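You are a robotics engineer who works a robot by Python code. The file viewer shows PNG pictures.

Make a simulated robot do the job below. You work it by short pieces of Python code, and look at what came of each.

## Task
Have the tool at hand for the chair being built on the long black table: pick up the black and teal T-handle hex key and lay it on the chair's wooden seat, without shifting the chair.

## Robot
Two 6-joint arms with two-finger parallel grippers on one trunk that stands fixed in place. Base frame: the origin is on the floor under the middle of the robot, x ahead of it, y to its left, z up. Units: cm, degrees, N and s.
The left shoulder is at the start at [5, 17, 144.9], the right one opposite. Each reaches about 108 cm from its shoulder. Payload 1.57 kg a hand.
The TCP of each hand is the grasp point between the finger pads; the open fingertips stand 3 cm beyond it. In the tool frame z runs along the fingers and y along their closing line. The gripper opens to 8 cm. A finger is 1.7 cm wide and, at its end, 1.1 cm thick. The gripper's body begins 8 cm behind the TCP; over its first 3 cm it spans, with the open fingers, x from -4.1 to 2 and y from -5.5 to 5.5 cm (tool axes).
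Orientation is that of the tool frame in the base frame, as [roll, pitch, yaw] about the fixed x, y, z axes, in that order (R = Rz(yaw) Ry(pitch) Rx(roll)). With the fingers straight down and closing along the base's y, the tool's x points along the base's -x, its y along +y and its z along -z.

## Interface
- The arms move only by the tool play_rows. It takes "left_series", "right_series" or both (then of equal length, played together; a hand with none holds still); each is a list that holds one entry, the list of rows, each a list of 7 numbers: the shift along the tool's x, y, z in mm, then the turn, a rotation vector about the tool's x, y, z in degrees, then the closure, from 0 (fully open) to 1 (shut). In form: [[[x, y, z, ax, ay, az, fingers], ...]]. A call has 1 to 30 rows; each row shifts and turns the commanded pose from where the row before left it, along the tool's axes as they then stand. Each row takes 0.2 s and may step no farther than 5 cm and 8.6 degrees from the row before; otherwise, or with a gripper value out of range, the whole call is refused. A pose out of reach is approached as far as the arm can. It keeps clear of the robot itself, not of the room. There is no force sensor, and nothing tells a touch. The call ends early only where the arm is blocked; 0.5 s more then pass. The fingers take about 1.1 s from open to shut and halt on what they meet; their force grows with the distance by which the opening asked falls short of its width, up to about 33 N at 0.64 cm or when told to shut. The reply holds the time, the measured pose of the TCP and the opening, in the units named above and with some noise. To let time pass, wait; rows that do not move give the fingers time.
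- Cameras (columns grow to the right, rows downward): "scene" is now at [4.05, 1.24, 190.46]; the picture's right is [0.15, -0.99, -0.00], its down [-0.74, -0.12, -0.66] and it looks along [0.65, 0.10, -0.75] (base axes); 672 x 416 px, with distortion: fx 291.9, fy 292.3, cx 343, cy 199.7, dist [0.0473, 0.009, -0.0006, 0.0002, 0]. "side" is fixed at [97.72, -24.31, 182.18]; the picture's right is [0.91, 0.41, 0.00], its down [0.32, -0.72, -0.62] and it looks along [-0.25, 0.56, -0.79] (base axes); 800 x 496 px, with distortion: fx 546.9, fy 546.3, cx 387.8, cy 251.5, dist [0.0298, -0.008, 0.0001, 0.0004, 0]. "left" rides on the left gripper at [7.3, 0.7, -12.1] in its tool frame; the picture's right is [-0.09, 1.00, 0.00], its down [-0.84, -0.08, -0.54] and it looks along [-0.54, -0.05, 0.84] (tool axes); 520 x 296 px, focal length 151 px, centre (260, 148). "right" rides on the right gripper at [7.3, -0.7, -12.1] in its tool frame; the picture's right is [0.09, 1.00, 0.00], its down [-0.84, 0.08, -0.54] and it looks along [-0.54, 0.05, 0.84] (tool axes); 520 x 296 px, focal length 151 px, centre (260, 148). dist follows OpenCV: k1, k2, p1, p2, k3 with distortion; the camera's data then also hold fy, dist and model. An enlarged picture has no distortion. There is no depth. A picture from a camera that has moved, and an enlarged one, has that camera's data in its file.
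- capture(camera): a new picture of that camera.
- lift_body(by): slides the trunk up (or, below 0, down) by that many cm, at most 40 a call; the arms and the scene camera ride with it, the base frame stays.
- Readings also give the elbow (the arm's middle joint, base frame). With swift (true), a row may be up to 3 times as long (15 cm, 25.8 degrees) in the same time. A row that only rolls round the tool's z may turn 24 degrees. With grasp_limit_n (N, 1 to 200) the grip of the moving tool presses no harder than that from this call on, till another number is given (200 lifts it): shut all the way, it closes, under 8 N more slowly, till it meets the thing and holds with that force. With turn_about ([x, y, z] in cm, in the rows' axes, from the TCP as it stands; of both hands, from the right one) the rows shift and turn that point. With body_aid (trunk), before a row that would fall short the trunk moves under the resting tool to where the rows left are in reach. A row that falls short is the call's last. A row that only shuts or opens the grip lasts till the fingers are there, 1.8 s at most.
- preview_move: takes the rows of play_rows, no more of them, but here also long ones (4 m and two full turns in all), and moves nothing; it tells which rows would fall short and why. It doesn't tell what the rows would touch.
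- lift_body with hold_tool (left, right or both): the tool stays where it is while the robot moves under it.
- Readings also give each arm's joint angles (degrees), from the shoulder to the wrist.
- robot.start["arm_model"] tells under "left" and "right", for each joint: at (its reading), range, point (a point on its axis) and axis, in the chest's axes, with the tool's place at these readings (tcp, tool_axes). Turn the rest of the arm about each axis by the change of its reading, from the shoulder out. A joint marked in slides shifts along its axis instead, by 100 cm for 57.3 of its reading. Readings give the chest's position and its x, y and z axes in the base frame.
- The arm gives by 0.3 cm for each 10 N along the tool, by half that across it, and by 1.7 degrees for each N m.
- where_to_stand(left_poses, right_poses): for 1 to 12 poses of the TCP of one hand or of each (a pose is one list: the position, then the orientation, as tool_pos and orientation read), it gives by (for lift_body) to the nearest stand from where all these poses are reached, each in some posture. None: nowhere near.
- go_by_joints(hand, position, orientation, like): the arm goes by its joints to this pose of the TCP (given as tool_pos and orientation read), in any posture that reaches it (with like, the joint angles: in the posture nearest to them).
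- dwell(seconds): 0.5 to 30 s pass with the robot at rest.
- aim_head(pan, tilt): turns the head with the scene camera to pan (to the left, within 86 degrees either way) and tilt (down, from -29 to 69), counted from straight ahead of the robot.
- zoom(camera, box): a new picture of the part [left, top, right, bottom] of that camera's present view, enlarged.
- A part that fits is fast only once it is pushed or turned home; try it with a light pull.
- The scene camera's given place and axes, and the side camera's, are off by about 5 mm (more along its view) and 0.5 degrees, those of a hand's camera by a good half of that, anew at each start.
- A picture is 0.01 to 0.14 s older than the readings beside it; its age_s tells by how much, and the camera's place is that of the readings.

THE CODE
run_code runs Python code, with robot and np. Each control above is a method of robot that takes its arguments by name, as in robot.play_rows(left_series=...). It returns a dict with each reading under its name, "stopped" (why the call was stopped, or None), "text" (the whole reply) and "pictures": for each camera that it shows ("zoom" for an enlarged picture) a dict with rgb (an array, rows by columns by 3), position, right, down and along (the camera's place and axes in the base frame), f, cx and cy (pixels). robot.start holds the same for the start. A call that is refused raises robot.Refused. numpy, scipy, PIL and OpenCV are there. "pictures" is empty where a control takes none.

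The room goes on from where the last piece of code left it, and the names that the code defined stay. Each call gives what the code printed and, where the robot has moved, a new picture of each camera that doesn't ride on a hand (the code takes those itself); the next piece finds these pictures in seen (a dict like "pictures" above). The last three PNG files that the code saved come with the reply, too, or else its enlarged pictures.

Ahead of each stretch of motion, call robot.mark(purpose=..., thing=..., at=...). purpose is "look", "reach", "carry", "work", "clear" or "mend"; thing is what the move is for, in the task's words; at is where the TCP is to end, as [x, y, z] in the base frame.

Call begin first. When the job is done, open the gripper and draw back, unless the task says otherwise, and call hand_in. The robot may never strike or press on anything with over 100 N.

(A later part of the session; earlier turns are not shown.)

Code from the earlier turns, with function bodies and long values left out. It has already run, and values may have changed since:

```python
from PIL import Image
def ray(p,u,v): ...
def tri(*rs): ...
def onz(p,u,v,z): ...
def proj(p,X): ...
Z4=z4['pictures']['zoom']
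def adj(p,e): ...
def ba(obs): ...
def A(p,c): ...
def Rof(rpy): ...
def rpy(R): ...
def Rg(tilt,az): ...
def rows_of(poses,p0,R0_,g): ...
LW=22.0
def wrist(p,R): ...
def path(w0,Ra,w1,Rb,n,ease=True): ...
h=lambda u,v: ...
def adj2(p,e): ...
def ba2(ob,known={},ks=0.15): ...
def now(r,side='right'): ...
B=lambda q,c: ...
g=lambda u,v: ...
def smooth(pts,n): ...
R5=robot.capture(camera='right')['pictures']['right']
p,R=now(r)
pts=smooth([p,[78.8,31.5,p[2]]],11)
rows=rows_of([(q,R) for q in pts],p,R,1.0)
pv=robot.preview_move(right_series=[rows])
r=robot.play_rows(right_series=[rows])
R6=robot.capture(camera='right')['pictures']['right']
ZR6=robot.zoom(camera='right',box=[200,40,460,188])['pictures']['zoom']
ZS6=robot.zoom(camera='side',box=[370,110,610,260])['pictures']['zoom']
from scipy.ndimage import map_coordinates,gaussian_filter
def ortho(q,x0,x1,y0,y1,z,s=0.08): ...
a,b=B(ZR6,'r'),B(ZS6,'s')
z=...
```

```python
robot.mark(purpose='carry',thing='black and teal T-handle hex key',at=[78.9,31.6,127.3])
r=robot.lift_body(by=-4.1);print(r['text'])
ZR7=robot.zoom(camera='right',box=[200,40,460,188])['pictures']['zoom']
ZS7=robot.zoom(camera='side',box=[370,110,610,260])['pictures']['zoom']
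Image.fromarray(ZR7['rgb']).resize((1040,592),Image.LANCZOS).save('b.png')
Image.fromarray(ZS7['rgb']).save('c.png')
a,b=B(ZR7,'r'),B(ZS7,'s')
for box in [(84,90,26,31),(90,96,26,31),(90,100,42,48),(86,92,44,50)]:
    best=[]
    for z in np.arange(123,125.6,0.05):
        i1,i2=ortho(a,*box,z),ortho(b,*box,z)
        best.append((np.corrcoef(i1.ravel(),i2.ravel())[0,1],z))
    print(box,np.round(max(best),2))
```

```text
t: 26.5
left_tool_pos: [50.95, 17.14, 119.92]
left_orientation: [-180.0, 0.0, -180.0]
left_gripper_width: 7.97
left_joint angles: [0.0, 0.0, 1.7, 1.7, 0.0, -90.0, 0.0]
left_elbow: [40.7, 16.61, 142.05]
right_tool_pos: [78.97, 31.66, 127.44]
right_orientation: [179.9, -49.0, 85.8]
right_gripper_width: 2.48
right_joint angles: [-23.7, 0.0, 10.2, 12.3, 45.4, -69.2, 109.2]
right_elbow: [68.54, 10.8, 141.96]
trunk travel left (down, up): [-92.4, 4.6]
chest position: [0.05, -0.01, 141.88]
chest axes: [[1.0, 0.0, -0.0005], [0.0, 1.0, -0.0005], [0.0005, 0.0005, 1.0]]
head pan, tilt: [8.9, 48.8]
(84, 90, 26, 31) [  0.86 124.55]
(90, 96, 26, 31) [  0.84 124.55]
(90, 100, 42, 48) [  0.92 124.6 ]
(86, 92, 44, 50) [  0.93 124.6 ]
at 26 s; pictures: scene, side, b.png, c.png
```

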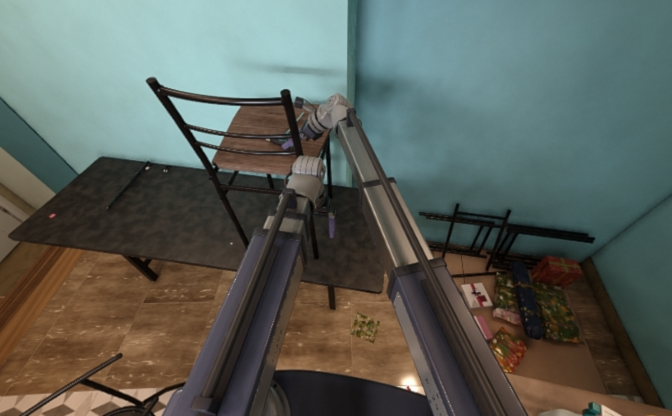

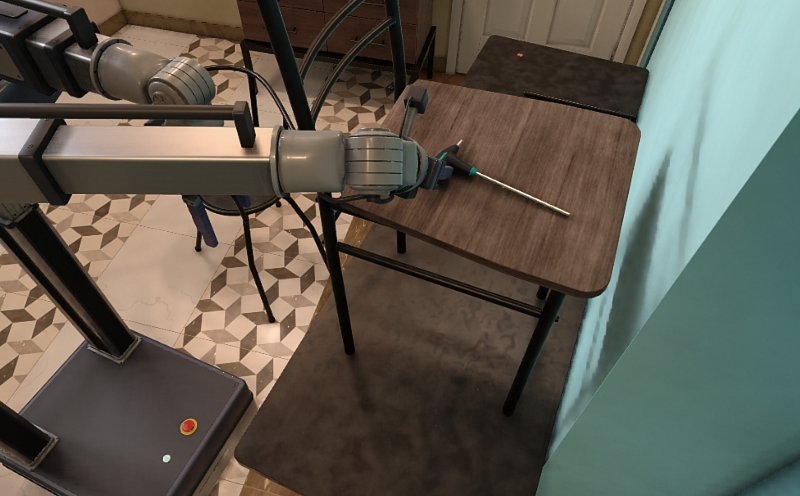

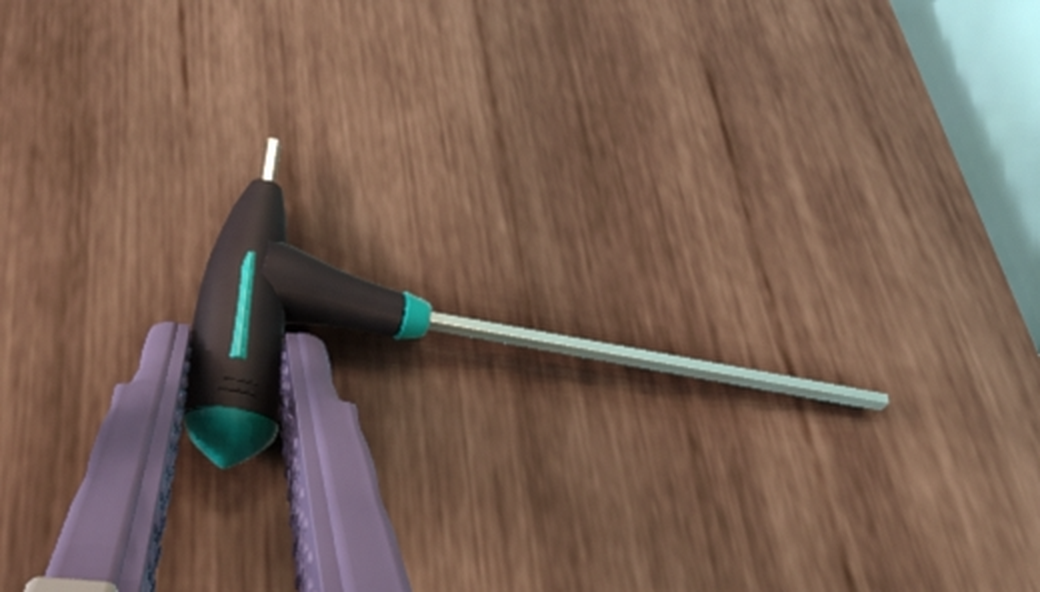

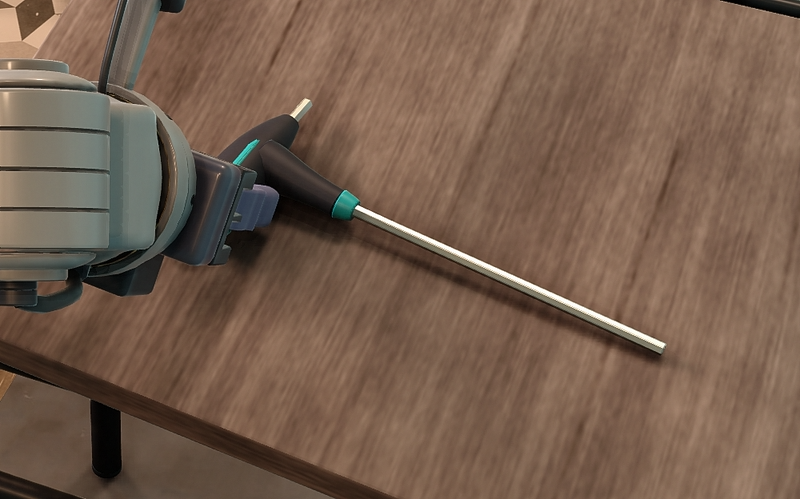

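```python
p,R=now(r);w=wrist(p,R)
Ra=Rg(48.4,85.8);q0=np.array([p[0],p[1],w[2]+LW*Ra[2,2]]);print(q0)
robot.mark(purpose='carry',thing='black and teal T-handle hex key',at=q0.round(1).tolist())
r=robot.play_rows(right_series=[rows_of([(q0,Ra)],p,R,1.0)]);print(r['right_tool_pos'],r['right_orientation'],r['stopped'])
robot.mark(purpose='clear',thing='black and teal T-handle hex key',at=[77.5,10.0,131.5])
poses=[(q0,Ra)];gs=[0.4]
n=11
for i in range(1,n+1):
    t=i/n;s=0.3*t+0.7*(3*t*t-2*t**3)
    tilt=48.4+13.6*(1-(1-min(1,t*1.6))**2)
    Q=Rg(tilt,85.8)
    poses.append((np.array([q0[0]+(77.5-q0[0])*s,q0[1]+(10-q0[1])*s,w[2]+LW*Q[2,2]]),Q));gs.append(max(0,0.4-0.1*max(0,i-2)))
rows=rows_of(poses,q0,Ra,gs)
print(np.round([x[0] for x in poses],1))
pv=robot.preview_move(right_series=[rows]);print(pv['text']);assert 'every row' in pv['text']
r=robot.play_rows(right_series=[rows]);print(r['text'])
ZS8=robot.zoom(camera='side',box=[300,40,680,340])['pictures']['zoom']
R8=robot.capture(camera='right')['pictures']['right']
Image.fromarray(ZS8['rgb']).save('c.png');Image.fromarray(R8['rgb']).resize((1040,592),Image.LANCZOS).save('a.png')
Image.fromarray(((ZS8['rgb'].astype(int)+Z4['rgb'])//2).astype(np.uint8)).save('b.png')
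```

```text
[ 78.97        31.66       127.26689998]
[79.02, 31.42, 127.33] [179.9, -48.5, 85.8] None
[[ 79.   31.7 127.3]
 [ 78.9  30.7 128.3]
 [ 78.8  29.2 129.3]
 [ 78.7  27.1 130.1]
 [ 78.5  24.7 130.7]
 [ 78.3  22.2 131.2]
 [ 78.1  19.5 131.5]
 [ 78.   16.9 131.5]
 [ 77.8  14.5 131.5]
 [ 77.7  12.5 131.5]
 [ 77.6  10.9 131.5]
 [ 77.5  10.  131.5]]
every row is in reach
t: 30.5
left_tool_pos: [50.96, 17.04, 119.89]
left_orientation: [-180.0, 0.0, -180.0]
left_gripper_width: 7.97
left_joint angles: [0.0, 0.0, 1.7, 1.7, 0.0, -90.0, 0.0]
left_elbow: [40.96, 17.07, 141.84]
right_tool_pos: [77.37, 9.93, 131.47]
right_orientation: [-179.8, -61.9, 85.5]
right_gripper_width: 7.97
right_joint angles: [-6.0, 0.0, 8.0, 9.9, 61.6, -80.8, 95.0]
right_elbow: [66.06, -10.77, 141.93]
right joints allow a turn about the tool's z of: [70.0, -260.0]
trunk travel left (down, up): [-92.4, 4.6]
chest position: [0.06, -0.03, 141.78]
chest axes: [[1.0, 0.0, -0.0005], [0.0, 1.0, -0.0001], [0.0005, 0.0001, 1.0]]
head pan, tilt: [8.9, 48.8]
at 30 s; pictures: scene, side, c.png, a.png, b.png
```

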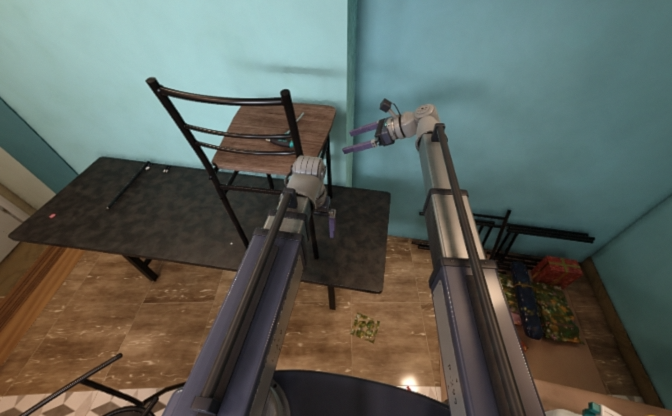

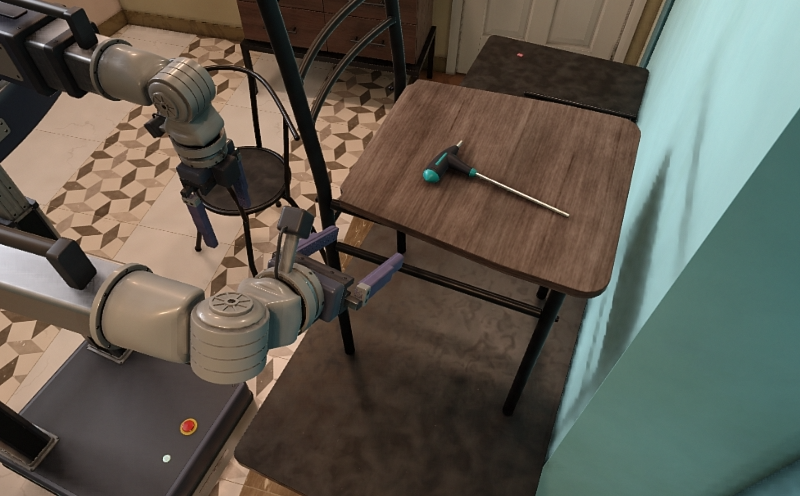

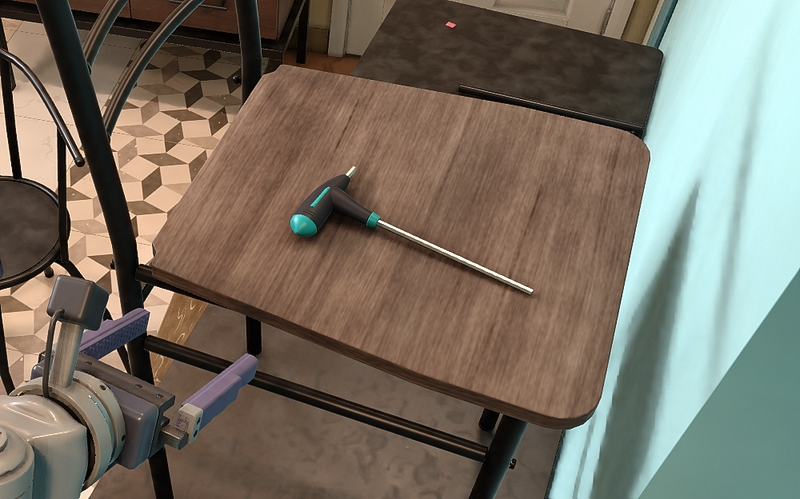

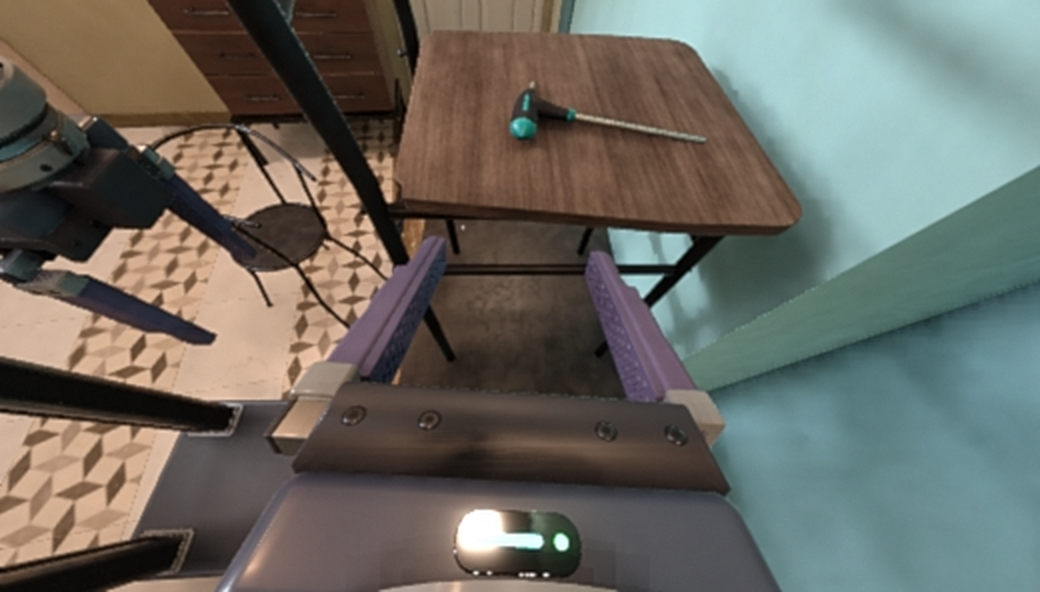

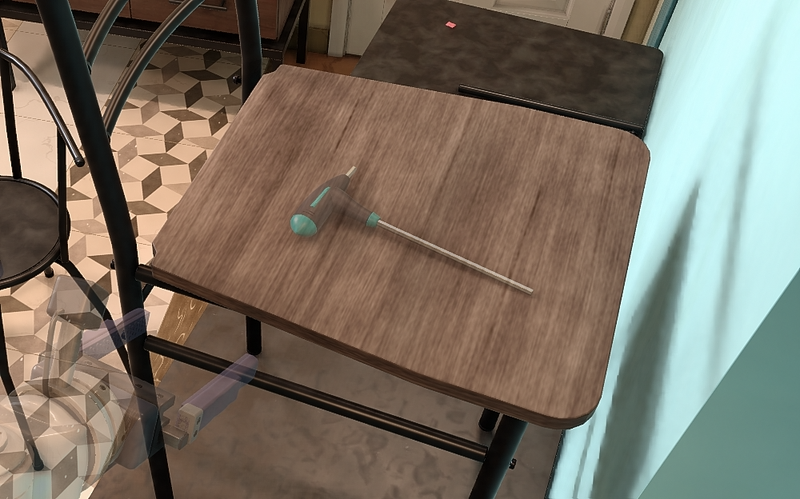

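Request:
hand_in()

```text
Handed in.
```

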